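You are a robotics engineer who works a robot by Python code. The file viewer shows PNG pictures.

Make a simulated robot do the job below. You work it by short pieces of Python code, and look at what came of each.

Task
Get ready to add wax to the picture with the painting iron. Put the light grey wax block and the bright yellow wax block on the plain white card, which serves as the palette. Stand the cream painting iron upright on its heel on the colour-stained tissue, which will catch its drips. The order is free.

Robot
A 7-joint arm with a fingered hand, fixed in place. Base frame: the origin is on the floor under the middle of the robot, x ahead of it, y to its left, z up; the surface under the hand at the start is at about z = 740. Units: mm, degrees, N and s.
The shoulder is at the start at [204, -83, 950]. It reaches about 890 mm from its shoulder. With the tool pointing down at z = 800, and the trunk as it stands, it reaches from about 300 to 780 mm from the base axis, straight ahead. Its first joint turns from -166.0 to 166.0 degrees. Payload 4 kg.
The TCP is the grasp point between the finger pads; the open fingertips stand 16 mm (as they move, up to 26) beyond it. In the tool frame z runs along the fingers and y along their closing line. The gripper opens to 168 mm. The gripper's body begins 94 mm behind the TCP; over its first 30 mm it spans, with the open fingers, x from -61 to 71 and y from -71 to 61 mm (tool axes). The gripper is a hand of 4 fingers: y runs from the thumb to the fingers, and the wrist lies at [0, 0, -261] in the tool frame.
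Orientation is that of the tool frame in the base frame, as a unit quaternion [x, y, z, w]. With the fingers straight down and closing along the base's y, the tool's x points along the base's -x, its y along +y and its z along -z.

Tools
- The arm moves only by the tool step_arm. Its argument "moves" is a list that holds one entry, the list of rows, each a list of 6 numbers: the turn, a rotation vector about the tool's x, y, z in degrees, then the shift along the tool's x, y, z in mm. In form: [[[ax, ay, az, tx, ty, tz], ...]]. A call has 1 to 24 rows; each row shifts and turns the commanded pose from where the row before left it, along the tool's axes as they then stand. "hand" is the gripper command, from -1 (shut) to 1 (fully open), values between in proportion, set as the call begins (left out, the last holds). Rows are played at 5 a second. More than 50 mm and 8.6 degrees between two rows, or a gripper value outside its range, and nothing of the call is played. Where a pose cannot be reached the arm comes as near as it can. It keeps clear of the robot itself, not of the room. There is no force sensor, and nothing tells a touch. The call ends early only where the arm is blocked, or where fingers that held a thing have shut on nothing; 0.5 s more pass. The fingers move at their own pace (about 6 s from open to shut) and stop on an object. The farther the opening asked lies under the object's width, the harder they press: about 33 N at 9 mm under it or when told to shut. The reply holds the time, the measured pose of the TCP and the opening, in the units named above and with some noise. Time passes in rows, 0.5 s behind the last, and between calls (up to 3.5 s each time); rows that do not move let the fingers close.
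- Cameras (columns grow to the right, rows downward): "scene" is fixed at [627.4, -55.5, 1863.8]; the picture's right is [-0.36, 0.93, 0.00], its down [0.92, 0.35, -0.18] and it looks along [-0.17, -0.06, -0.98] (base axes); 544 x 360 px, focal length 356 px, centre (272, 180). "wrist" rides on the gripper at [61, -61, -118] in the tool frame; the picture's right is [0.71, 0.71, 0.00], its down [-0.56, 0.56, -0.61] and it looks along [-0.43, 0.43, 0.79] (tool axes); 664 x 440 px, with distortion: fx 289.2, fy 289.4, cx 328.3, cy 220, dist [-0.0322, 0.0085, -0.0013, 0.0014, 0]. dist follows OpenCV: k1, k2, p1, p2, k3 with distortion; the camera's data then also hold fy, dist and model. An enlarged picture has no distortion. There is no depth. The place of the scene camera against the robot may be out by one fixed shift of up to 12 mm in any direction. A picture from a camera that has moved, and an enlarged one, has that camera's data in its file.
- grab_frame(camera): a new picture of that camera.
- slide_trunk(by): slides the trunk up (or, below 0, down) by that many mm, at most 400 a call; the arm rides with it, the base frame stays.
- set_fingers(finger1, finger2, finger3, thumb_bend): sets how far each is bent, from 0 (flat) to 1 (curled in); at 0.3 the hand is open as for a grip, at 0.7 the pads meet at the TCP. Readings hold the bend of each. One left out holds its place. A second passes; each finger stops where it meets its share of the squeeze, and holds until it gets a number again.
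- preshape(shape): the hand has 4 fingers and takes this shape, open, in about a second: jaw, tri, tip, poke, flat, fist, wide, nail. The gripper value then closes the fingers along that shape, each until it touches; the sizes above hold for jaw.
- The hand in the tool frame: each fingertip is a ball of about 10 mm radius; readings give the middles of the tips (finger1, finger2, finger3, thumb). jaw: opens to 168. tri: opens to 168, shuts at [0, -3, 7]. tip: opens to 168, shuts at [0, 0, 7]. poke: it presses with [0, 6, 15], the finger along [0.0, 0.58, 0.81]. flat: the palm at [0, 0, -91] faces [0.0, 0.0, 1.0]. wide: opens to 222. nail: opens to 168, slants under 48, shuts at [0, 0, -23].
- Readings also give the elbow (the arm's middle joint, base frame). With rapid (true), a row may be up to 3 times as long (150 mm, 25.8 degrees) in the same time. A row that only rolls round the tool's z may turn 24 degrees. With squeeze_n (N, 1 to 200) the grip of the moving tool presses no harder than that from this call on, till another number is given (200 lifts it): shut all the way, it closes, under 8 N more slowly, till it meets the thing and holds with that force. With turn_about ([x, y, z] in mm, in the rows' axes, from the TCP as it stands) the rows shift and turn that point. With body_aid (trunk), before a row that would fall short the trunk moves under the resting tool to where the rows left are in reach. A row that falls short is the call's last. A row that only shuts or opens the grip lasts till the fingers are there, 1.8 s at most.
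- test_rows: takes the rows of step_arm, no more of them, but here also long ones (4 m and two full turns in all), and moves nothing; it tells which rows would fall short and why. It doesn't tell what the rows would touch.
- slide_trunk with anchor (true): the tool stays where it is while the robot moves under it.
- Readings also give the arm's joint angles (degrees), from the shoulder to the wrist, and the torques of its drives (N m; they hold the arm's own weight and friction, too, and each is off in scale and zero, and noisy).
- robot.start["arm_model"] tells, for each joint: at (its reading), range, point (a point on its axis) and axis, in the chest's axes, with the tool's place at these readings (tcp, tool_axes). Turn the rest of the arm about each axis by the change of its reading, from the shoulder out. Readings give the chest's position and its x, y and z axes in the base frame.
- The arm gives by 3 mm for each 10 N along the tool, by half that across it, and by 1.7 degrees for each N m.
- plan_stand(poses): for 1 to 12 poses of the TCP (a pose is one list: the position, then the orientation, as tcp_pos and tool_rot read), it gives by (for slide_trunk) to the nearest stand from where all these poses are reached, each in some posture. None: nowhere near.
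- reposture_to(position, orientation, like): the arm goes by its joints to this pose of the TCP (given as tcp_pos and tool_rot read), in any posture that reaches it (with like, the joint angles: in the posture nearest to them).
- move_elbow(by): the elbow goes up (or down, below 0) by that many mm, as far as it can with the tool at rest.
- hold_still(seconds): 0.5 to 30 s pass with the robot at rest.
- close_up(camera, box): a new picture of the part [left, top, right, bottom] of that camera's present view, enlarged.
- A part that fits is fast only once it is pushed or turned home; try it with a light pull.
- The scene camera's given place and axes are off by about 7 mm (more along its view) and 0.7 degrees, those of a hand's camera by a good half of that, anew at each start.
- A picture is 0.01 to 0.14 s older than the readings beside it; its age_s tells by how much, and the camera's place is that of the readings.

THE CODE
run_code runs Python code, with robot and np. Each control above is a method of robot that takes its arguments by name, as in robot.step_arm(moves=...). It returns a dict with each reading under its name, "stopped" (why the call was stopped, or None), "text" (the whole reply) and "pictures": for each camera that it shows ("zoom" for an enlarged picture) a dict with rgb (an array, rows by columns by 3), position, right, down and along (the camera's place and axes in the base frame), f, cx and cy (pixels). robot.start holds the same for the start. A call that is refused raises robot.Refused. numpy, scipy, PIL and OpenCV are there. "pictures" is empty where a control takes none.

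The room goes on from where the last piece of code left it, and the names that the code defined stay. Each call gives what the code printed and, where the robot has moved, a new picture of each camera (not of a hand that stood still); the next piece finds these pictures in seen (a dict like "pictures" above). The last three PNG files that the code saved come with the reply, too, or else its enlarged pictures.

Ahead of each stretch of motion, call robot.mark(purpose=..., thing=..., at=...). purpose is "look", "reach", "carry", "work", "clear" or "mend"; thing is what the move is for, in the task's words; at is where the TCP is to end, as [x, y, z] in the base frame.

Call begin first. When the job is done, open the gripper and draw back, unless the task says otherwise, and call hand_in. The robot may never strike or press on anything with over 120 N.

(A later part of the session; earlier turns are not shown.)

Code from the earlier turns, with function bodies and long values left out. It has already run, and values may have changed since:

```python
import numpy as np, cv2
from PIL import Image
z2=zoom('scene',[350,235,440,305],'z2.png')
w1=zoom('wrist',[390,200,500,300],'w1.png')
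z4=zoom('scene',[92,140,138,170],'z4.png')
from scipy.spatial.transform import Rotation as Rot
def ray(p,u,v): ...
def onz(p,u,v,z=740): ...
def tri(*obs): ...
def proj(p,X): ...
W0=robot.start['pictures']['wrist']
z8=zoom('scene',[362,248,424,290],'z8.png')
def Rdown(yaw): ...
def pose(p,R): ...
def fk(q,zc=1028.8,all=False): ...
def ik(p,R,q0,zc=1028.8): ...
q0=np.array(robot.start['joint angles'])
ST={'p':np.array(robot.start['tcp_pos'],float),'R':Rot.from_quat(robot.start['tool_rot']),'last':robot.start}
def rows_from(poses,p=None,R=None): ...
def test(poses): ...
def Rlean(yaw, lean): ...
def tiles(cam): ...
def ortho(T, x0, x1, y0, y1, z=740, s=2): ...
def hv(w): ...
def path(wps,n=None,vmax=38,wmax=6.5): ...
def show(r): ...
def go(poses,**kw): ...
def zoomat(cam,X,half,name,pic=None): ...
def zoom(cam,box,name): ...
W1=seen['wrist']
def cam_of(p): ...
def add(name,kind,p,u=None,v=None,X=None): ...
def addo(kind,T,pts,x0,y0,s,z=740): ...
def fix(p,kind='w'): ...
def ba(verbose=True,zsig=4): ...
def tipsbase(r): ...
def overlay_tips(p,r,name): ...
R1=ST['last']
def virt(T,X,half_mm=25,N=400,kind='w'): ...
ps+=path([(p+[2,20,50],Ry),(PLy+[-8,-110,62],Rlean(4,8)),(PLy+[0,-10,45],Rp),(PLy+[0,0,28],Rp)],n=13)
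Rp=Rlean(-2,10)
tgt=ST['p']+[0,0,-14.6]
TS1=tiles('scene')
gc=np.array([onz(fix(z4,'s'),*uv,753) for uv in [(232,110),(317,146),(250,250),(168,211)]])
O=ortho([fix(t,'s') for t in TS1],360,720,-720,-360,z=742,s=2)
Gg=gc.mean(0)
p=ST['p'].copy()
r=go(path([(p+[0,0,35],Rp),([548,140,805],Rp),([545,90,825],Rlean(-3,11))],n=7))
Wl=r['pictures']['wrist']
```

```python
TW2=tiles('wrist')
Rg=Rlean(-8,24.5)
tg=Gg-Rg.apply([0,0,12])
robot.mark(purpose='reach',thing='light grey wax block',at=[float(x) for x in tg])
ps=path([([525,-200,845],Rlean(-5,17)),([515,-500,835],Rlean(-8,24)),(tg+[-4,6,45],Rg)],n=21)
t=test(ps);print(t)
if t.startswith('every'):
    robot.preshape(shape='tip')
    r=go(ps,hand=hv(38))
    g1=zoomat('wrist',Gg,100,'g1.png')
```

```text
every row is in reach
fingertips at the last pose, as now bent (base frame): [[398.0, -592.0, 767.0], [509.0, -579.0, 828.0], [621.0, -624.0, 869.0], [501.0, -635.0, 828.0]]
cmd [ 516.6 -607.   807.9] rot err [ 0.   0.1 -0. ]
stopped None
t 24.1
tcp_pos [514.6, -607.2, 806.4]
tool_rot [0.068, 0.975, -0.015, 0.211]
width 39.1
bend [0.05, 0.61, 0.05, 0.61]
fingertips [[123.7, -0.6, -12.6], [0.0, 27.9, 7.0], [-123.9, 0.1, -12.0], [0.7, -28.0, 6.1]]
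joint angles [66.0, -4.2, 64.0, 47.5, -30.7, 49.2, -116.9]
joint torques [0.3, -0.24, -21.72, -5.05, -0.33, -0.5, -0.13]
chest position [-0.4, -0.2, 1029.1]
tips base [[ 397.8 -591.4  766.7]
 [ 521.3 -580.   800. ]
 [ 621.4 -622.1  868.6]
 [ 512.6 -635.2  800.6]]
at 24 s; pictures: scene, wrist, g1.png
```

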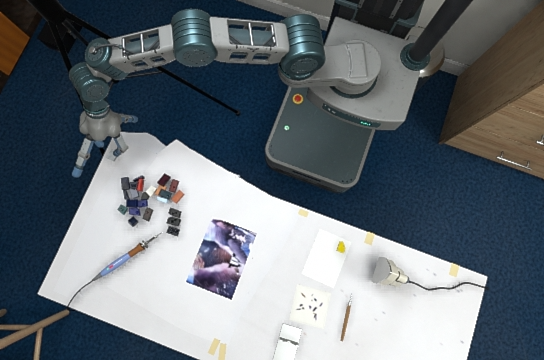

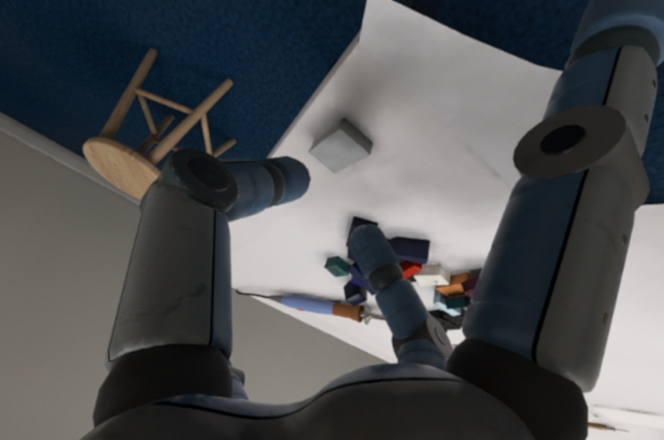

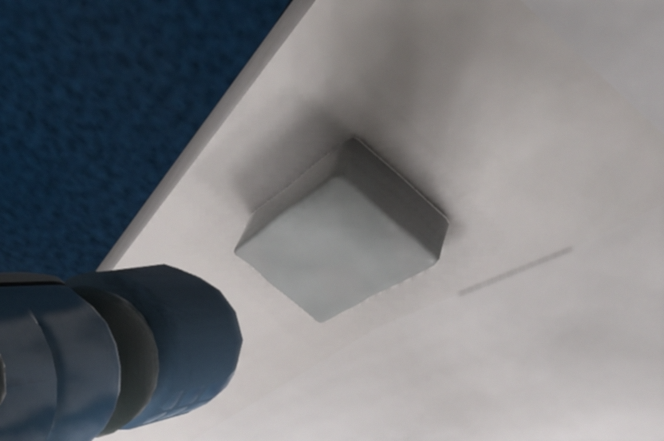

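```python
g=fix(g1)
bots=[onz(g,*uv,742.3) for uv in [(354,136),(449,220),(251,212)]];print(np.array(bots))
for h in (752,753,754,755):
    print(h,np.array([onz(g,*uv,h) for uv in [(338,174),(439,261),(234,252),(321,324)]]).ravel())
print('paper',[onz(fix(seen['wrist']),*uv,742) for uv in [(400,2),(480,45),(555,70)]])
f2=zoom('wrist',[220,110,450,290],'f2.png');overlay_tips(f2,ST['last'],'f2.png')
```

```text
[[ 510.4 -623.7  742.3]
 [ 511.8 -599.   742.3]
 [ 541.1 -628.4  742.3]]
752 [ 511.6 -623.3  752.   513.1 -597.8  752.   543.5 -627.5  752.   546.  -603.2  752. ]
753 [ 510.8 -623.6  753.   512.3 -598.2  753.   542.5 -627.7  753.   544.9 -603.6  753. ]
754 [ 510.  -623.8  754.   511.5 -598.7  754.   541.4 -627.9  754.   543.8 -604.   754. ]
755 [ 509.2 -624.1  755.   510.6 -599.1  755.   540.4 -628.1  755.   542.8 -604.4  755. ]
paper [array([ 447.4, -640.5,  742. ]), array([ 436.6, -602.5,  742. ]), array([ 422.2, -571.2,  742. ])]
at 24 s; pictures: f2.png
```

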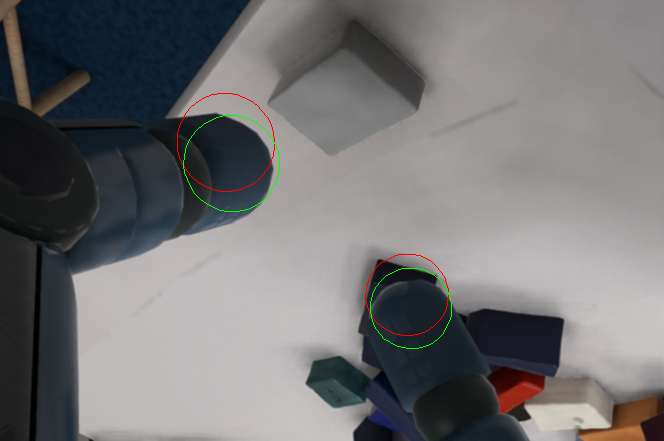

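```python
TIP=np.array([0.3,0,6.6])
Gg=np.array([526.8,-613.5,753.6])
tg=Gg-Rg.apply(TIP)+[0.5,0,0]
robot.mark(purpose='reach',thing='light grey wax block',at=[float(x) for x in tg])
ps=path([(tg+[0,0,18],Rg),(tg,Rg)],n=7)
t=test(ps);print(t)
if t.startswith('every'):
    r=go(ps)
    g2=zoom('wrist',[220,110,450,290],'g2.png')
```

```text
every row is in reach
fingertips at the last pose, as now bent (base frame): [[406.0, -598.0, 718.0], [530.0, -587.0, 753.0], [630.0, -630.0, 821.0], [522.0, -643.0, 753.0]]
cmd [ 524.9 -613.2  759.7] rot err [0.2 0.1 0.1]
stopped None
t 25.9
tcp_pos [522.6, -615.6, 760.0]
tool_rot [0.069, 0.975, -0.016, 0.211]
width 39.1
bend [0.05, 0.61, 0.05, 0.61]
fingertips [[123.7, -0.6, -12.6], [0.0, 27.9, 7.0], [-123.9, 0.1, -12.0], [0.7, -28.0, 6.1]]
joint angles [64.3, -2.5, 73.2, 39.8, -29.8, 47.9, -118.0]
joint torques [-0.21, 0.0, -22.6, -4.95, -0.36, -0.5, -0.12]
chest position [-0.3, -0.4, 1029.1]
tips base [[ 405.9 -599.6  720.3]
 [ 529.4 -588.4  753.6]
 [ 629.4 -630.6  822.2]
 [ 520.5 -643.6  754.2]]
at 26 s; pictures: scene, wrist, g2.png
```

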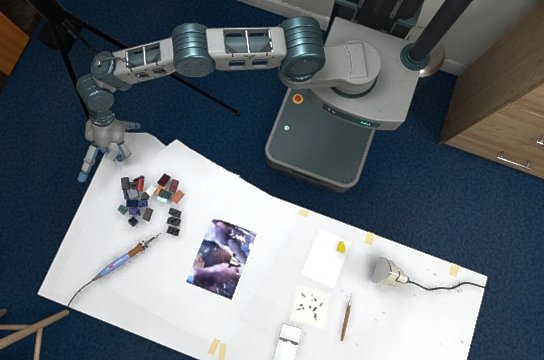

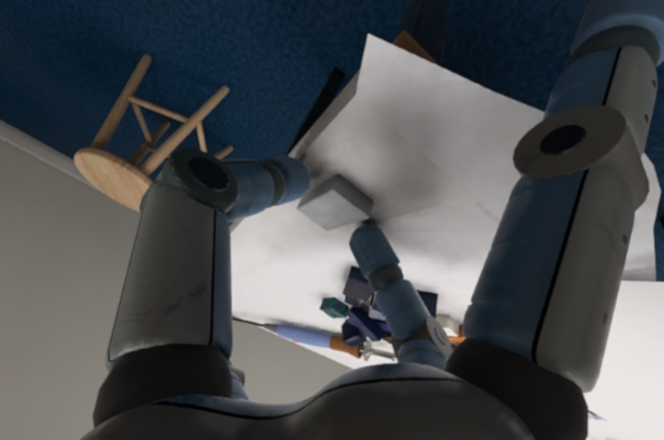

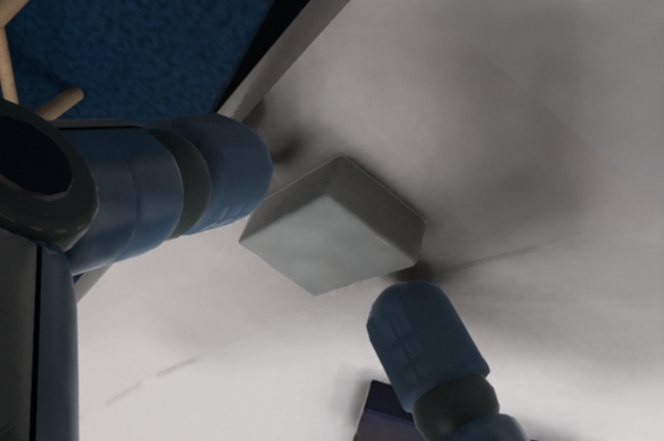

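```python
for a,b in zip([(338,174),(439,261),(234,252),(321,324),(354,136),(449,220)],[(327,192),(417,262),(238,242),(315,297),(342,155),(427,221)]):
    print(*tri((fix(g1),*a),(fix(g2),*b)),onz(fix(g2),*b,753.5),onz(fix(g2),*b,742.3))
r=ST['last'];Rm=Rot.from_quat(r['tool_rot'])
print('tcp from camera', g2['position']-Rm.apply(Rot.from_quat(robot.start['tool_rot']).inv().apply(W0['position']-np.array(robot.start['tcp_pos']))), g2['position']-Rm.apply([61,-61,-118]))
```

```text
[ 516.4 -622.4  746.5] [0.6 0.6] [ 508.7 -626.   753.5] [ 521.8 -621.   742.3]
[ 516.  -596.7  748.9] [0.5 0.5] [ 510.9 -600.4  753.5] [ 524.3 -592.1  742.3]
[ 545.9 -627.8  750.2] [0.8 0.8] [ 541.2 -629.8  753.5] [ 558.4 -625.3  742.3]
[ 547.9 -603.2  750.6] [0.7 0.7] [ 543.9 -605.7  753.5] [ 561.5 -598.   742.3]
[ 515.1 -622.8  736.5] [0.5 0.5] [ 497.8 -630.1  753.5] [ 509.4 -625.5  742.3]
[ 515.9 -597.2  737.2] [0.3 0.3] [ 499.  -608.1  753.5] [ 510.8 -600.7  742.3]
tcp from camera [ 521.7 -613.6  760.7] [ 521.6 -616.2  759.7]
at 26 s; pictures: none, as the robot has not moved
```

```python
tg=ST['p']+[1.4,0,-1.8]
r=go([(tg,Rg)]*4,hand=-1,squeeze_n=18)
RG_g=r;PG_g=tg.copy()
g3=zoom('wrist',[220,110,450,290],'g3.png')
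```

```text
cmd [ 526.3 -613.2  757.9] rot err [0.  0.1 0.1]
stopped None
t 27.2
tcp_pos [525.1, -613.4, 757.9]
tool_rot [0.069, 0.975, -0.015, 0.211]
width 23.7
bend [0.09, 0.66, 0.09, 0.64]
fingertips [[118.7, -0.7, -7.2], [0.7, 18.8, 5.5], [-119.3, 0.1, -7.9], [-0.4, -18.6, 5.4]]
joint angles [64.2, -2.5, 73.6, 39.3, -29.9, 47.9, -117.8]
joint torques [0.18, 0.43, -21.12, -4.69, -0.05, -0.42, -0.12]
chest position [-0.4, -0.2, 1029.0]
tips base [[ 415.1 -598.5  715.4]
 [ 529.4 -595.   752.6]
 [ 629.4 -628.1  814.4]
 [ 525.1 -632.2  753.2]]
at 27 s; pictures: scene, wrist, g3.png
```

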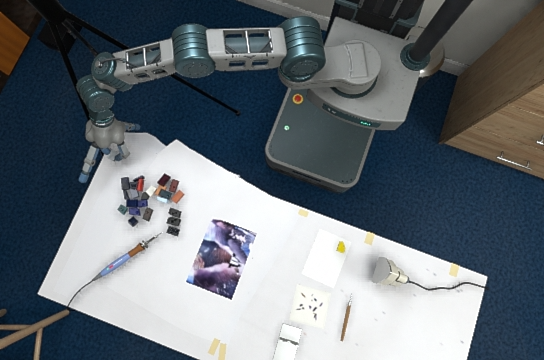

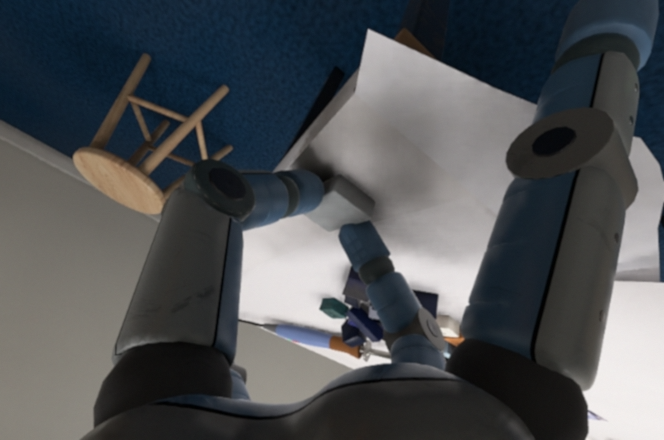

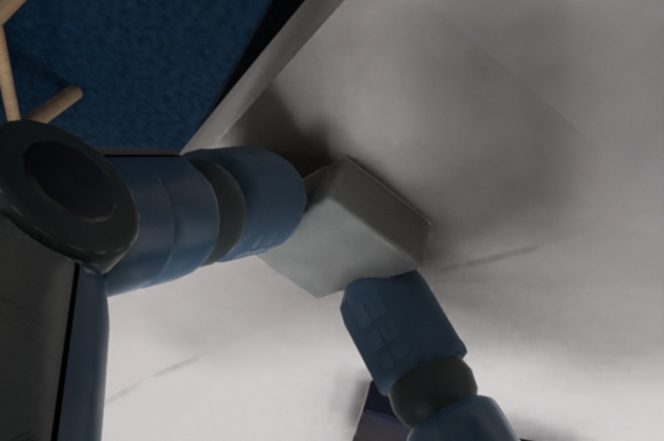

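```python
p=ST['p'].copy()
robot.mark(purpose='carry',thing='light grey wax block',at=[545,103,759])
r=go([(p+d,Rg) for d in ([-1,0,4],[-3,1,12],[-5,3,23],[-7,7,37],[-8,14,52],[-8,22,62])])
g4=zoom('wrist',[220,110,450,290],'g4.png')
Image.fromarray(ortho([fix(t) for t in TW2],460,700,40,220,z=753.5,s=3)).save('card.png')
```

```text
cmd [ 518.3 -591.2  819.9] rot err [ 0.2 -0.   0.2]
stopped None
t 28.9
tcp_pos [516.2, -592.8, 819.3]
tool_rot [0.07, 0.975, -0.016, 0.212]
width 23.0
bend [0.26, 0.65, 0.26, 0.64]
fingertips [[98.9, -0.1, 4.6], [0.2, 20.3, 6.0], [-97.9, -0.4, 5.0], [0.0, -19.7, 6.4]]
joint angles [68.5, -9.0, 58.1, 56.0, -27.9, 46.3, -117.8]
joint torques [-0.25, 0.66, -21.47, -5.16, -0.55, -0.39, -0.02]
chest position [-0.2, -0.3, 1028.4]
tips base [[ 429.  -580.4  774. ]
 [ 521.4 -573.   813.7]
 [ 606.3 -606.2  855.4]
 [ 516.  -612.7  813.5]]
at 29 s; pictures: scene, wrist, g4.png, card.png
```

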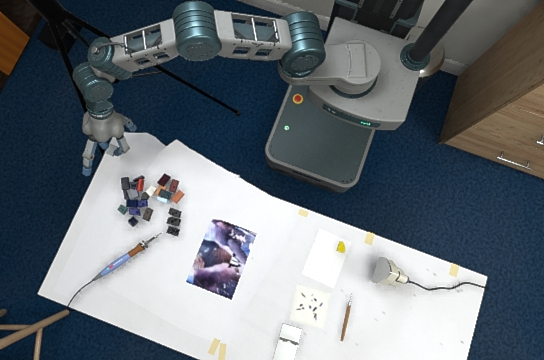

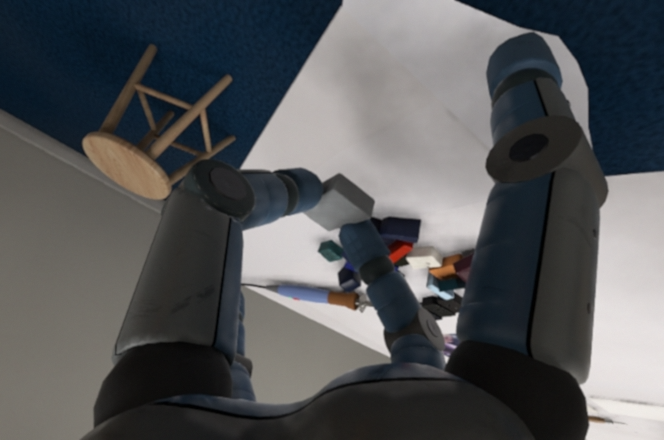

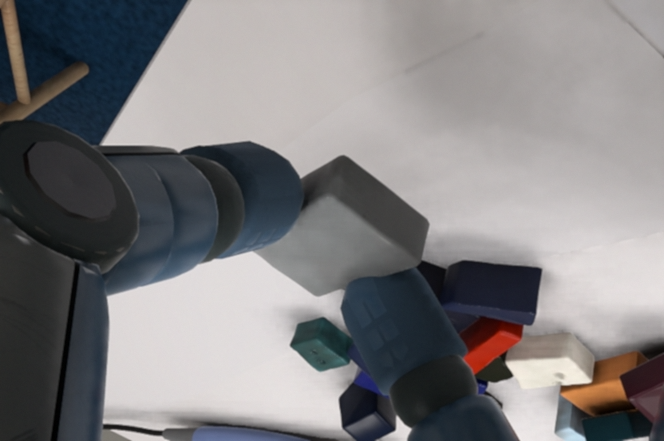

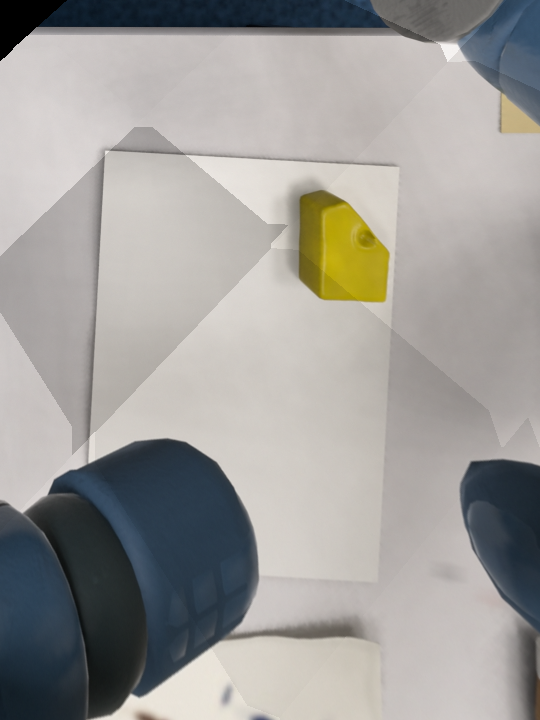

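```python
Rq=Rlean(-3,24.5)
pin=np.array([553,103,753.6]);tq=pin-Rq.apply([0,0,6])
robot.mark(purpose='carry',thing='light grey wax block',at=[float(x) for x in tq])
ps=path([([520,-450,832],Rg),([540,-40,832],Rlean(-4,24.5)),(tq+[0,0,50],Rq)],n=22)
t=test(ps+[(tq,Rq)]);print(t)
if t.startswith('every'):
    r=go(ps)
    r=robot.set_fingers(finger1=0.03);show(r)
    g5=zoom('wrist',[220,110,450,290],'g5.png')
```

```text
every row is in reach
fingertips at the last pose, as now bent (base frame): [[462.0, 106.0, 713.0], [554.0, 121.0, 753.0], [641.0, 97.0, 795.0], [552.0, 81.0, 753.0]]
cmd [550.5 103.1 809.1] rot err [-0.1  0.  -0.1]
stopped None
t 33.7
tcp_pos [549.6, 102.3, 808.4]
tool_rot [0.025, 0.977, -0.005, 0.212]
width 22.4
bend [0.28, 0.66, 0.28, 0.64]
fingertips [[96.4, -0.6, 6.0], [0.8, 18.6, 5.1], [-96.9, 0.4, 4.7], [0.0, -19.7, 6.4]]
joint angles [25.4, -67.2, 17.7, 130.9, 17.4, 12.9, -51.9]
joint torques [-0.45, 0.54, -11.38, -3.65, 0.67, -0.33, -0.1]
chest position [-0.3, -0.2, 1028.8]
tips base [[464.4 106.1 763. ]
 [551.9 120.8 803.4]
 [639.6  98.1 844.3]
 [551.2  82.5 802.6]]
stopped None
t 34.6
tcp_pos [549.7, 102.2, 808.5]
tool_rot [0.025, 0.977, -0.004, 0.212]
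width 107.9
bend [0.08, 0.66, 0.28, 0.64]
fingertips [[120.1, -0.1, -8.7], [0.8, 18.6, 5.1], [-96.9, 0.4, 4.7], [0.0, -19.7, 6.4]]
joint angles [25.4, -67.1, 17.7, 131.0, 17.3, 12.8, -52.0]
joint torques [-0.16, 0.19, -11.7, -3.54, 0.81, -0.34, -0.08]
chest position [-0.3, -0.1, 1028.8]
tips base [[436.9 107.9 766.6]
 [552.  120.7 803.6]
 [639.7  97.9 844.4]
 [551.4  82.4 802.6]]
at 35 s; pictures: scene, wrist, g5.png
```

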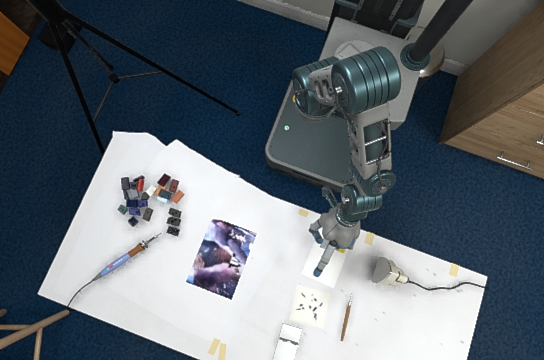

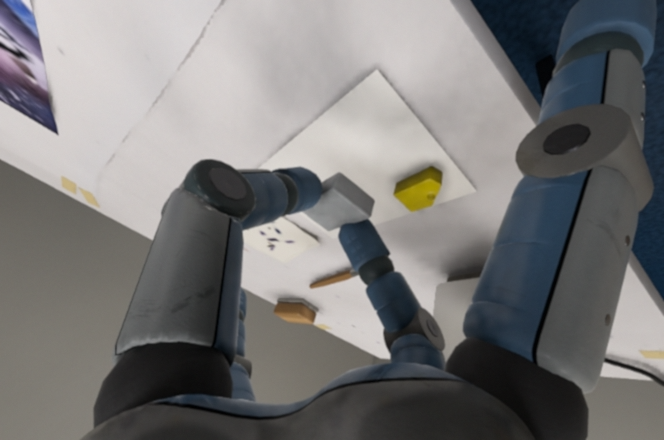

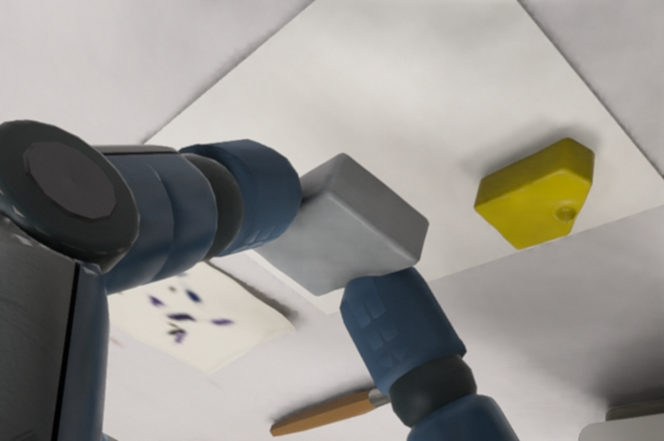

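```python
tq2=tq+[0,0,0.3]
r=go(path([(tq2,Rq)],n=7))
robot.mark(purpose='clear',thing='light grey wax block',at=[float(x) for x in tq2+[0,0,70]])
r=go([(tq2,Rq)],hand=hv(35),squeeze_n=30)
g6=zoom('wrist',[220,110,450,290],'g6.png')
```

```text
cmd [550.5 103.1 759.4] rot err [-0.2  0.  -0. ]
stopped None
t 36.3
tcp_pos [550.6, 102.2, 758.6]
tool_rot [0.025, 0.977, -0.004, 0.212]
width 109.0
bend [0.08, 0.66, 0.28, 0.64]
fingertips [[120.7, -0.6, -11.5], [0.8, 18.6, 5.1], [-96.9, 0.4, 4.7], [0.0, -19.7, 6.4]]
joint angles [24.8, -66.3, 27.4, 130.9, 16.8, 3.5, -49.3]
joint torques [-0.32, 0.28, -12.77, -2.82, 0.79, -0.23, -0.1]
chest position [-0.3, -0.1, 1028.8]
tips base [[436.1 107.5 719. ]
 [552.9 120.7 753.7]
 [640.6  97.9 794.5]
 [552.3  82.4 752.7]]
cmd [550.5 103.1 759.4] rot err [-0.2  0.  -0. ]
stopped None
t 37.6
tcp_pos [550.6, 101.9, 758.6]
tool_rot [0.025, 0.977, -0.004, 0.212]
width 35.2
bend [0.05, 0.62, 0.06, 0.62]
fingertips [[123.8, 0.0, -11.9], [0.3, 27.3, 6.9], [-121.9, -0.4, -10.5], [-0.3, -27.2, 6.5]]
joint angles [24.8, -66.3, 27.4, 131.0, 16.8, 3.5, -49.3]
joint torques [-0.29, -0.06, -12.62, -2.73, 0.89, -0.34, -0.09]
chest position [-0.3, -0.1, 1028.8]
tips base [[433.2 108.  718.1]
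 [554.6 129.1 752.3]
 [657.   95.9 818.7]
 [552.2  74.6 752.7]]
at 38 s; pictures: scene, wrist, g6.png
```

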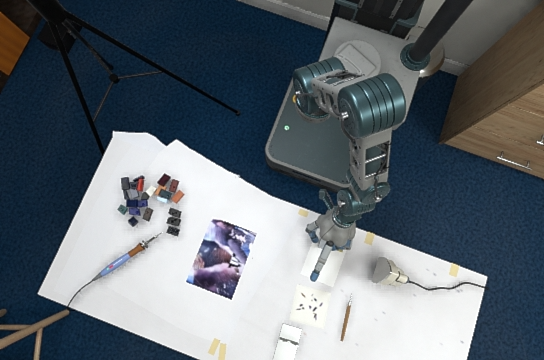

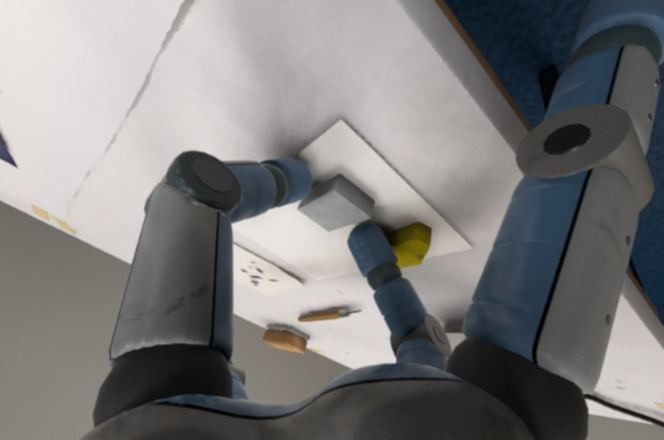

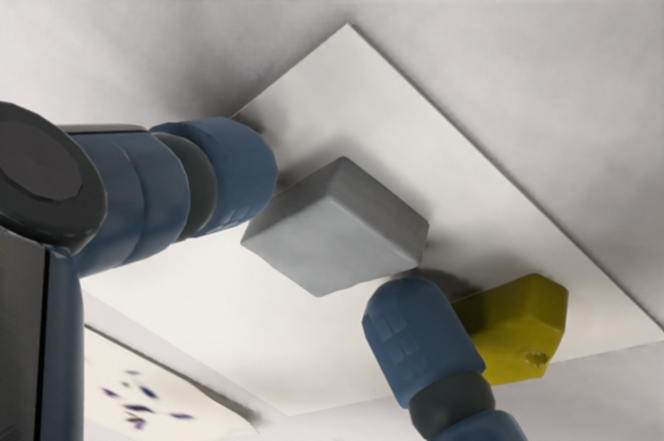

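```python
p=ST['p'].copy()
ps1=[(p+[0,0,5],Rq),(p+[0,0,18],Rq),(p+[0,0,40],Rq),(p+[2,1,70],Rlean(-6,21))]
sv=dict(ST);ST['p'],ST['R']=ps1[-1]
ps2=path([([560,130,945],Rlean(-35,10)),([566,230,972],Rlean(-65,3)),([569,335,955],Rlean(-90,0))],n=16)
ST.update(sv)
t=test(ps1+ps2);print(t, max(np.linalg.norm(r_[:3]) for r_ in rows_from(ps1+ps2)))
if t.startswith('every'):
    r=go(ps1)
    robot.mark(purpose='reach',thing='cream painting iron',at=[569,310,840])
    r=go(ps2,hand=hv(70))
    i1=zoomat('wrist',[569,310,820],110,'i1.png')
    TW3=tiles('wrist');R3=r
```

```text
every row is in reach
fingertips at the last pose, as now bent (base frame): [[569.0, 457.0, 966.0], [596.0, 333.0, 947.0], [569.0, 211.0, 965.0], [542.0, 333.0, 947.0]] 6.687564776821103
cmd [552.5 104.1 829.4] rot err [ 0.1 -0.1  0.1]
stopped None
t 38.9
tcp_pos [553.1, 101.4, 827.9]
tool_rot [0.052, 0.982, -0.01, 0.183]
width 35.2
bend [0.04, 0.62, 0.04, 0.62]
fingertips [[123.8, 0.3, -12.1], [0.3, 27.3, 6.9], [-124.5, 0.4, -13.0], [-0.3, -27.2, 6.5]]
joint angles [23.7, -63.6, 14.8, 127.4, 16.2, 22.0, -52.3]
joint torques [-0.4, 0.36, -11.22, -4.12, 0.76, -0.39, -0.1]
chest position [-0.2, -0.2, 1028.8]
tips base [[434.  114.3 794.6]
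 [558.2 128.3 821.3]
 [664.   90.  884.9]
 [552.8  74.1 822. ]]
cmd [569. 335. 955.] rot err [-0.1  0.1 -0.2]
stopped None
t 42.4
tcp_pos [569.8, 332.9, 954.6]
tool_rot [0.706, 0.708, 0.001, 0.0]
width 70.4
bend [0.04, 0.53, 0.04, 0.53]
fingertips [[123.8, 0.3, -12.1], [-0.1, 45.3, 7.2], [-124.5, 0.4, -13.0], [-0.9, -44.6, 6.6]]
joint angles [-7.0, -35.2, 34.3, 64.9, -0.3, 80.9, 42.4]
joint torques [0.49, 0.0, -17.99, -4.8, -0.04, -0.04, 0.0]
chest position [-0.2, 0.0, 1028.7]
tips base [[569.7 456.7 966.9]
 [615.1 332.9 947.5]
 [570.5 208.4 967.4]
 [525.2 331.9 947.9]]
at 42 s; pictures: scene, wrist, i1.png
```

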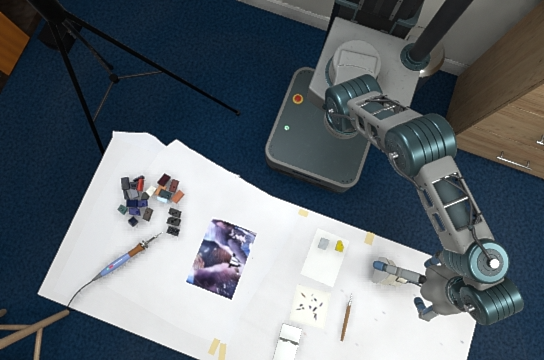

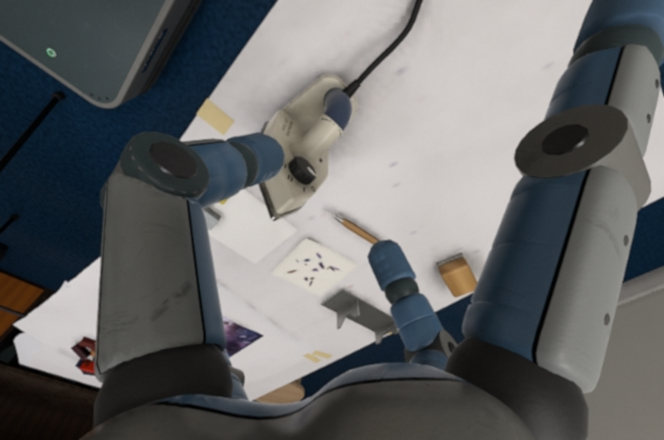

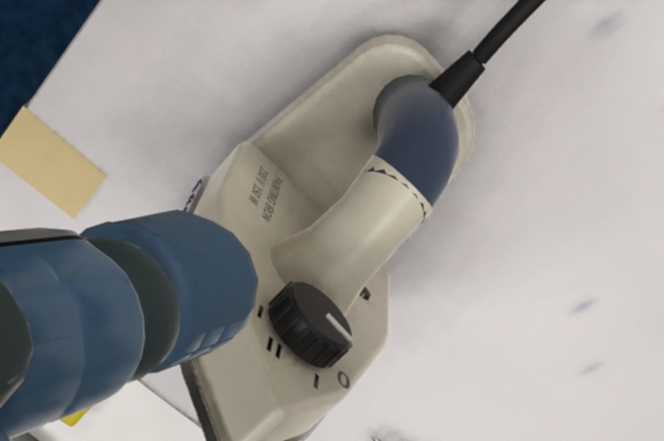

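```python
I1=fix(i1);Z8=fix(z8,'s')
def onx(p,u,v,x=569.5):
    o,d=ray(p,u,v);return o+d*(x-o[0])/d[0]
print('cam',I1['position'],Z8['position'])
print('relief end',*tri((I1,476,60),(Z8,843/2,580/2)),onx(I1,476,60))
print('seam centre',*tri((I1,401,186),(Z8,735/2,530/2)),onx(I1,401,186))
print('tape',onz(I1,107,175,742.5),onz(I1,73,219,742.5),onz(fix(z2,'s'),152,54,742.5),onz(fix(z2,'s'),113,40,742.5))
print('dial face',onx(I1,320,312),'post base',onx(I1,311,274))
v=virt(TW3,[569,305,820],half_mm=90,N=1000);Image.fromarray(v['rgb']).save('iv.png');V3=v
def plane_view(T,kind,x,y0,y1,z0,z1,s=5):
    ys,zs=np.meshgrid(y0+np.arange(int((y1-y0)*s))/s,z1-np.arange(int((z1-z0)*s))/s)
    X=np.stack([np.full_like(ys,x),ys,zs],-1).reshape(-1,3)
    img=np.zeros(ys.shape+(3,),np.uint8);best=np.zeros(ys.shape)
    for p in T:
        uv=proj(fix(p,kind),X).reshape(ys.shape+(2,)).astype(np.float32);h,w=p['rgb'].shape[:2]
        m=np.minimum(np.minimum(uv[...,0],w-1-uv[...,0]),np.minimum(uv[...,1],h-1-uv[...,1]))
        im=cv2.remap(p['rgb'],uv[...,0],uv[...,1],cv2.INTER_LINEAR);k=m>best;img[k]=im[k];best[k]=m[k]
    for y in range(y0,y1,20):cv2.line(img,(int((y-y0)*s),0),(int((y-y0)*s),img.shape[0]),(255,0,0),1);cv2.putText(img,str(y),(int((y-y0)*s)+2,12),0,.45,(255,0,0))
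    for z in range(z0,z1,20):cv2.line(img,(0,int((z1-z)*s)),(img.shape[1],int((z1-z)*s)),(255,0,0),1);cv2.putText(img,str(z),(2,int((z1-z)*s)-2),0,.45,(255,0,0))
    return img
Image.fromarray(plane_view(TW3,'w',569.5,240,400,720,920)).save('pv.png')
```

```text
cam [ 504.4  396.1 1072.2] [ 620.9  -53.9 1851.3]
relief end [570.3 370.9 780.8] [0.1 0.1] [569.5 371.1 784.1]
seam centre [570.9 336.  821.2] [0. 0.] [569.5 337.3 826.5]
tape [508.7 241.6 742.5] [508.8 217.5 742.5] [506.6 243.8 742.5] [506.9 219.4 742.5]
dial face [569.5 305.2 859.6] post base [569.5 298.2 824.8]
at 42 s; pictures: iv.png, pv.png
```

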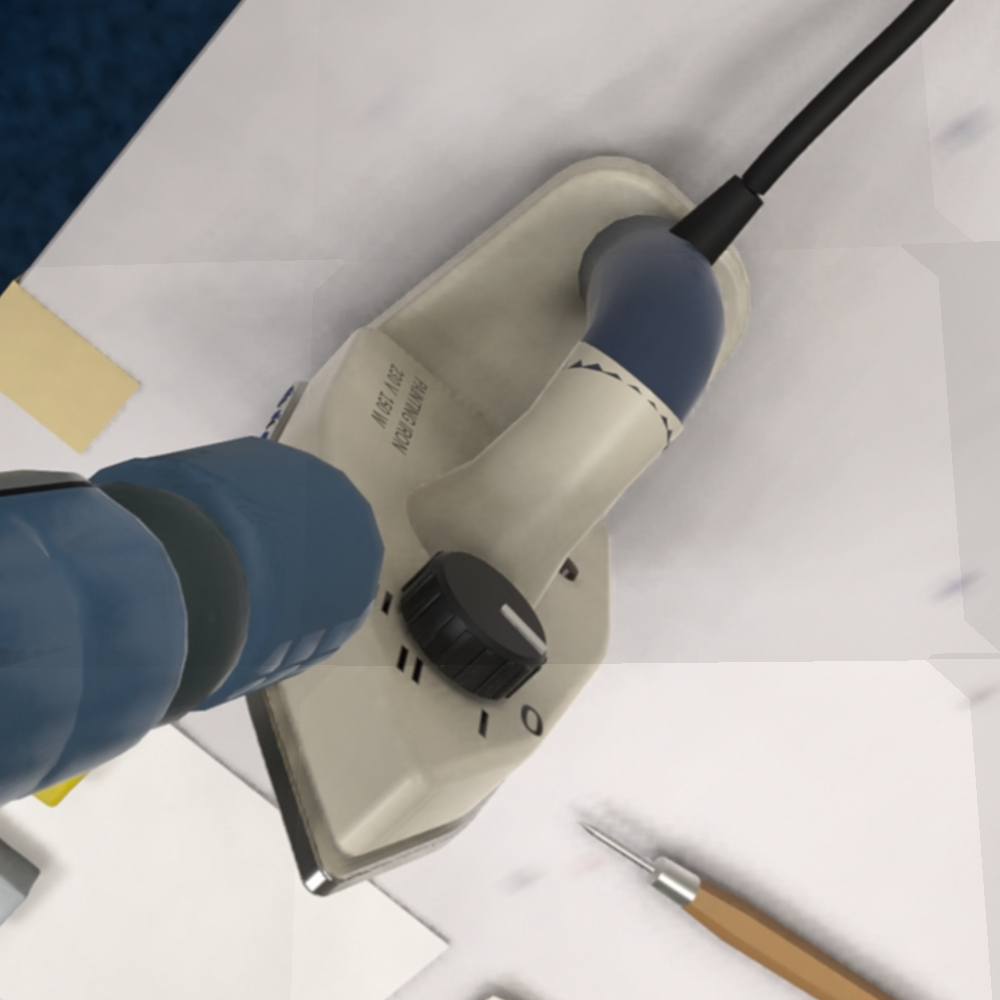

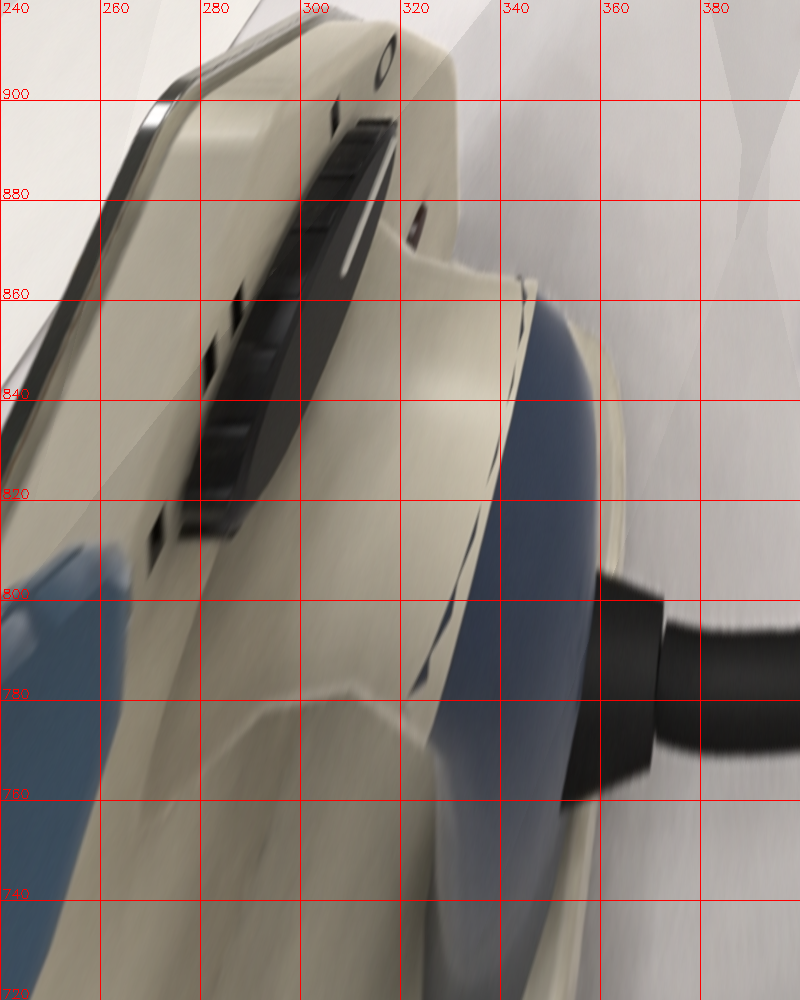

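```python
for k,(a,b) in {'soletip':((315,888),(500,412)),'bodytop':((412,775),(645,470)),'seamL':((581,342),(765,463)),'seamR':((684,425),(725,604)),'relief':((749,191),(843,580))}.items():
    print(k,*tri((V3,*a),(Z8,b[0]/2,b[1]/2)))
print('tip3',*tri((V3,315,888),(fix(w1),377,365)))
print('heel',np.array([onz(V3,*uv,745) for uv in [(375,318),(570,168),(610,155),(660,175),(735,245),(750,295),(740,335)]]))
print('heel s',np.array([onz(Z8,u/2,v/2,748) for u,v in [(625,332),(700,375),(738,430),(700,620),(640,660),(470,632)]]))
# handle silhouette pairs
for a,b in [((440,480),(548,585)),((480,455),(575,558)),((520,420),(612,512)),((550,383),(648,470)),((581,342),(684,425)),((590,310),(718,365)),((590,285),(725,320)),((580,275),(700,262))]:
    m=(np.array(a)+b)/2;X=onx(V3,*m,570.5);print(X,'dia',np.linalg.norm(np.array(a)-b)/V3['f']*((X-V3['position'])@V3['along']))
# finger1 geometry in tool frame
def intool(p,r,u,v,yy):
    o,d=ray(fix(p),u,v);R=Rot.from_quat(r['tool_rot']).inv();o=R.apply(o-np.array(r['tcp_pos']));d=R.apply(d);return o+d*(yy-o[1])/d[1]
print('disc .3',intool(W0,robot.start,523,148,-13),'disc .04',intool(W1,R1,566,139,-13))
print('inner edge .3',[intool(W0,robot.start,u,v,5) for u,v in [(486,190),(472,260),(455,325)]])
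print('inner edge .04',[intool(W1,R1,u,v,5) for u,v in [(516,182),(490,245),(464,310)]])
```

```text
soletip [570.5 269.2 895.8] [0.3 0.3]
bodytop [569.9 292.7 893.9] [0.9 0.9]
seamL [558.9 337.2 822.3] [0.1 0.1]
seamR [582.6 338.  820.8] [0. 0.]
relief [570.5 370.8 781.3] [0.1 0.1]
tip3 [570.5 269.8 896.6] [0. 0.]
heel [[538.3 291.7 745. ]
 [547.4 345.5 745. ]
 [551.8 353.2 745. ]
 [562.5 357.3 745. ]
 [585.  357.4 745. ]
 [595.3 351.9 745. ]
 [600.2 344.  745. ]]
heel s [[541.6 335.8 748. ]
 [544.1 350.4 748. ]
 [550.8 359.4 748. ]
 [584.1 362.3 748. ]
 [594.2 354.4 748. ]
 [600.1 325.  748. ]]
[570.5 302.3 827.5] dia 26.561718589877806
[570.5 311.3 830.8] dia 24.159410661700207
[570.5 321.  829.7] dia 22.251177386871074
[570.5 329.2 826.5] dia 22.43027565537031
[570.5 337.6 821.8] dia 22.768167830298363
[570.5 343.6 809.6] dia 24.81490117856557
[570.5 345.5 792.5] dia 26.209708757139616
[570.5 342.3 759.6] dia 25.13719244971642
disc .3 [ 76.4 -13.  -51.3] disc .04 [ 82.6 -13.  -60.8]
inner edge .3 [array([ 64.3,   5. , -36.6]), array([ 49.8,   5. , -58.2]), array([ 38.1,   5. , -73.9])]
inner edge .04 [array([ 72.3,   5. , -44.8]), array([ 56.7,   5. , -60.2]), array([ 42.9,   5. , -74.3])]
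at 42 s; pictures: none, as the robot has not moved
```

```python
Ri=Rlean(-90,-8)
Gi=np.array([570.3,317.5,829.]);ti=Gi-Ri.apply([0,0,7])
robot.mark(purpose='reach',thing='cream painting iron',at=[float(x) for x in ti])
ps=path([(ti+[0,7,45],Ri),(ti,Ri)],n=11)
t=test(ps);print(t)
if t.startswith('every'):
    r=go(ps,hand=hv(48),squeeze_n=200)
    i2=zoom('wrist',[170,60,530,400],'i2.png');R4=r
    TW4=tiles('wrist')
    s2=zoom('scene',[345,235,455,308],'s2.png')
```

```text
every row is in reach
fingertips at the last pose, as now bent (base frame): [[570.0, 436.0, 865.0], [615.0, 316.0, 828.0], [570.0, 190.0, 831.0], [525.0, 316.0, 828.0]]
cmd [570.3 316.5 835.9] rot err [-0.  -0.4  0.2]
stopped None
t 44.9
tcp_pos [571.2, 314.9, 834.1]
tool_rot [0.707, 0.704, 0.047, -0.047]
width 49.3
bend [0.03, 0.59, 0.05, 0.58]
fingertips [[124.9, 0.2, -13.2], [0.1, 34.2, 6.5], [-124.5, 0.4, -13.0], [0.0, -33.9, 6.4]]
joint angles [4.7, -43.3, 38.5, 83.2, -10.1, 53.1, 47.3]
joint torques [-0.38, -0.19, -17.88, -4.52, -0.12, -0.16, -0.06]
chest position [-0.2, -0.1, 1028.8]
tips base [[571.9 436.9 863.8]
 [605.4 315.7 827.7]
 [571.1 189.8 830.5]
 [537.3 315.9 827.8]]
at 45 s; pictures: scene, wrist, i2.png, s2.png
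```

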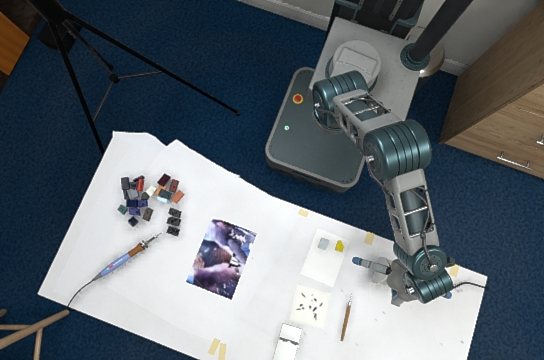

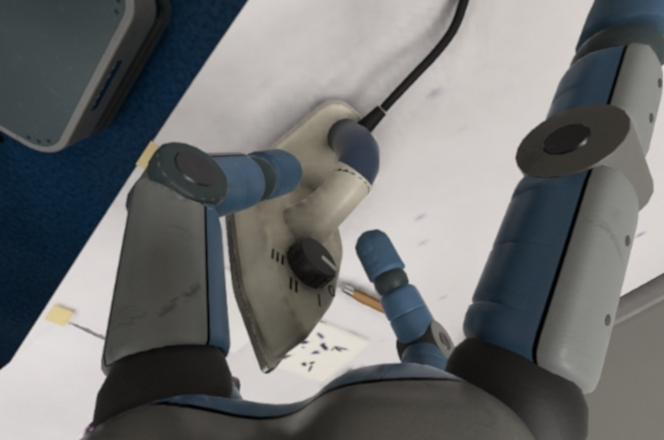

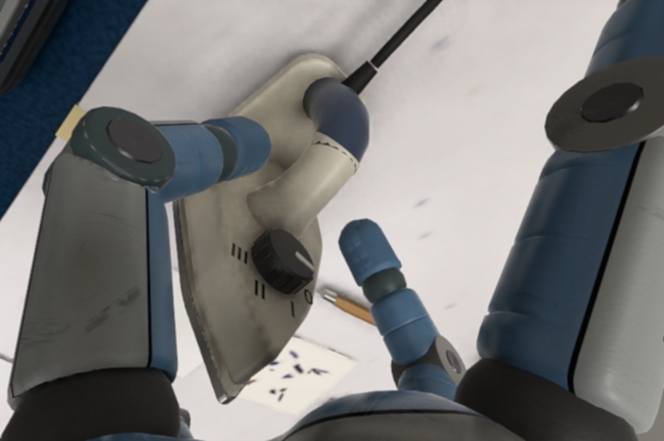

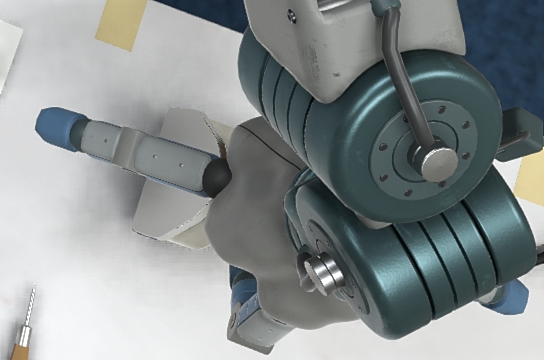

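```python
V4=virt(TW4,[570,315,825],half_mm=70,N=1000);im=V4['rgb'].copy()
def circ(im,q,X,rad,col):
    X=np.array(X,float);d=X-q['position'];d/=np.linalg.norm(d);a=np.cross(d,[0,1,0]);a/=np.linalg.norm(a);b=np.cross(d,a)
    t=np.linspace(0,2*np.pi,60)[:,None];cv2.polylines(im,[proj(q,X+rad*(a*np.cos(t)+b*np.sin(t))).round().astype(np.int32)],True,col,1)
for X,d in [([570.5,311.3,830],24),([570.5,321,829.7],22.3),([570.5,329.2,826.5],22.4),([570.5,337.6,821.8],22.8),([570.5,343.6,809.6],24.8),([570.5,370.8,781.3],8)]:circ(im,V4,X,d/2,(255,0,0))
tb=tipsbase(R4)
for X in tb[[1,3]]:circ(im,V4,X,9.6,(0,255,0))
cv2.polylines(im,[proj(V4,tb[[1,3]]).round().astype(np.int32)],False,(0,255,0),1)
Image.fromarray(im).save('v4.png')
Image.fromarray(plane_view(TW4,'w',570.5,240,400,720,920)).save('pv.png')
```

```text
at 45 s; pictures: v4.png, pv.png
```

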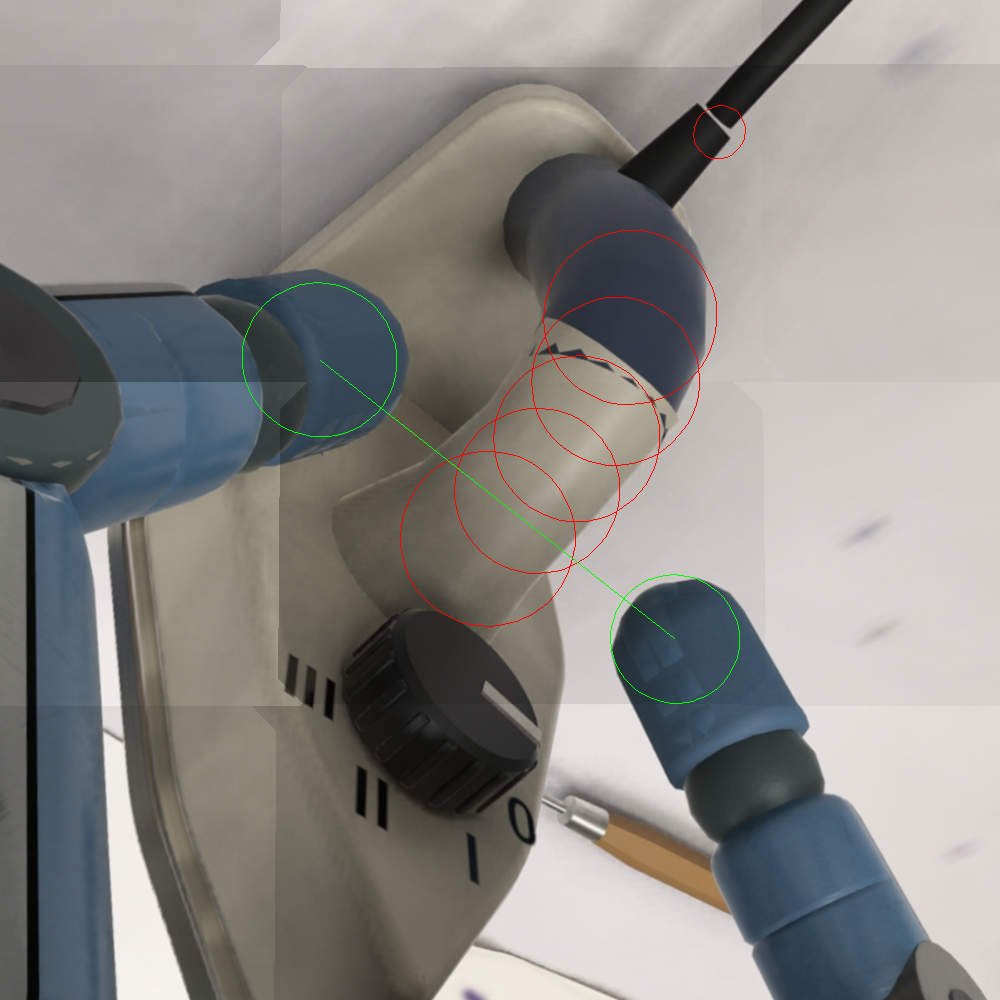

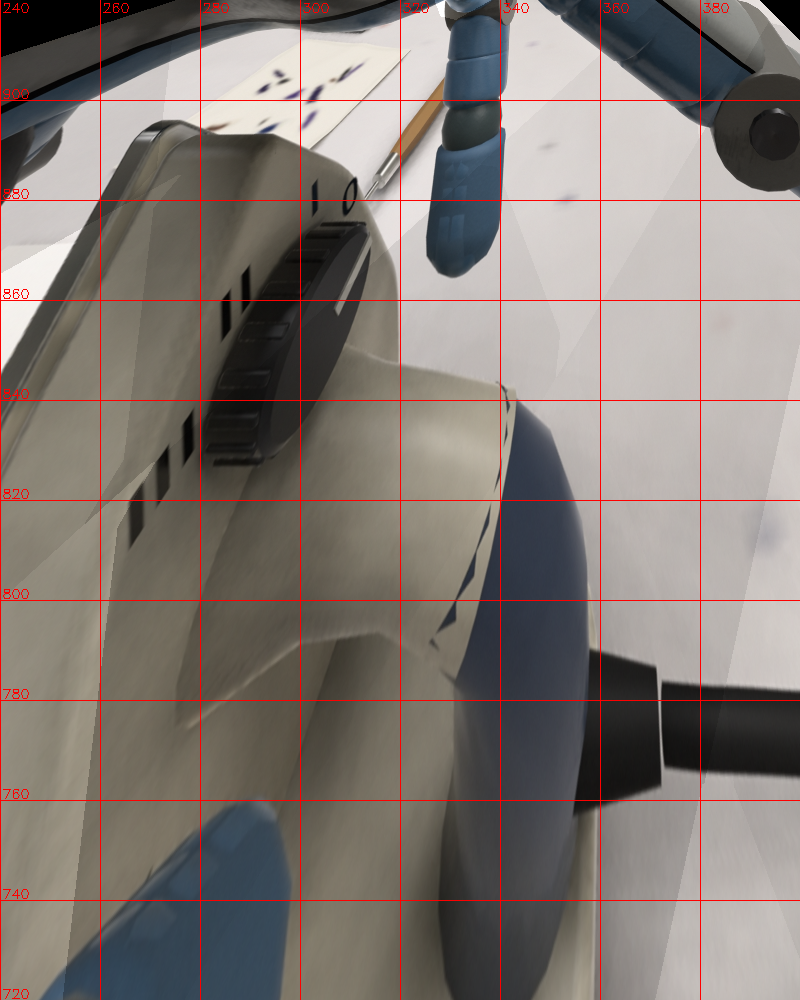

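```python
ti=ST['p']+[-0.7,0,-3]
r=go([(ti,Ri)]*3,hand=-1)
R5=r;PG_i=ti.copy()
i3=zoom('wrist',[220,90,480,330],'i3.png')
```

```text
cmd [569.6 316.5 832.9] rot err [-0.1 -0.3  0.2]
stopped None
t 46.0
tcp_pos [570.1, 314.4, 830.5]
tool_rot [0.707, 0.704, 0.048, -0.047]
width 27.3
bend [0.03, 0.64, 0.05, 0.63]
fingertips [[124.9, 0.2, -13.2], [-0.1, 22.0, 6.5], [-124.5, 0.4, -13.0], [0.5, -23.8, 6.7]]
joint angles [4.8, -43.6, 38.6, 83.6, -10.0, 52.5, 47.2]
joint torques [-0.35, 0.04, -17.9, -4.55, -0.28, -0.09, -0.05]
chest position [-0.3, -0.1, 1028.8]
tips base [[570.8 436.4 860.3]
 [592.1 315.1 824.1]
 [570.  189.3 826.7]
 [546.3 315.9 823.9]]
at 46 s; pictures: scene, wrist, i3.png
```

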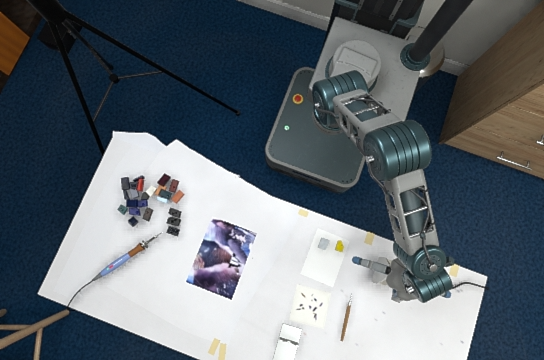

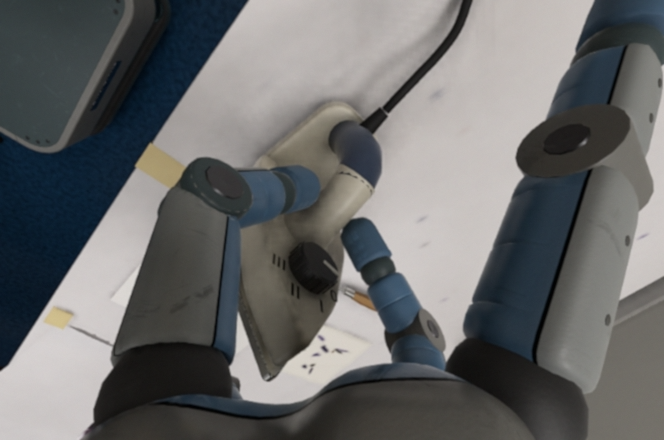

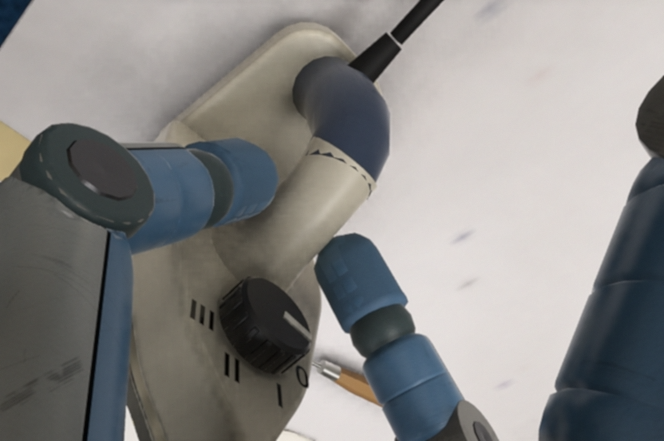

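```python
r=robot.hold_still(seconds=0.8);show(r);R5=r
i3=zoom('wrist',[220,90,480,330],'i3.png')
```

```text
stopped None
t 47.0
tcp_pos [570.4, 314.5, 830.1]
tool_rot [0.707, 0.704, 0.048, -0.047]
width 22.8
bend [0.13, 0.66, 0.13, 0.64]
fingertips [[114.5, -0.1, -4.9], [0.0, 18.1, 6.3], [-114.3, -0.1, -4.7], [0.0, -17.7, 4.3]]
joint angles [4.8, -43.6, 38.6, 83.6, -9.9, 52.4, 47.1]
joint torques [-0.09, -0.31, -18.24, -4.44, -0.3, 0.0, -0.05]
chest position [-0.1, 0.0, 1028.7]
tips base [[570.8 427.3 850.3]
 [588.5 315.3 823.9]
 [569.8 200.6 819.4]
 [552.7 315.2 825.8]]
at 47 s; pictures: scene, wrist, i3.png
```

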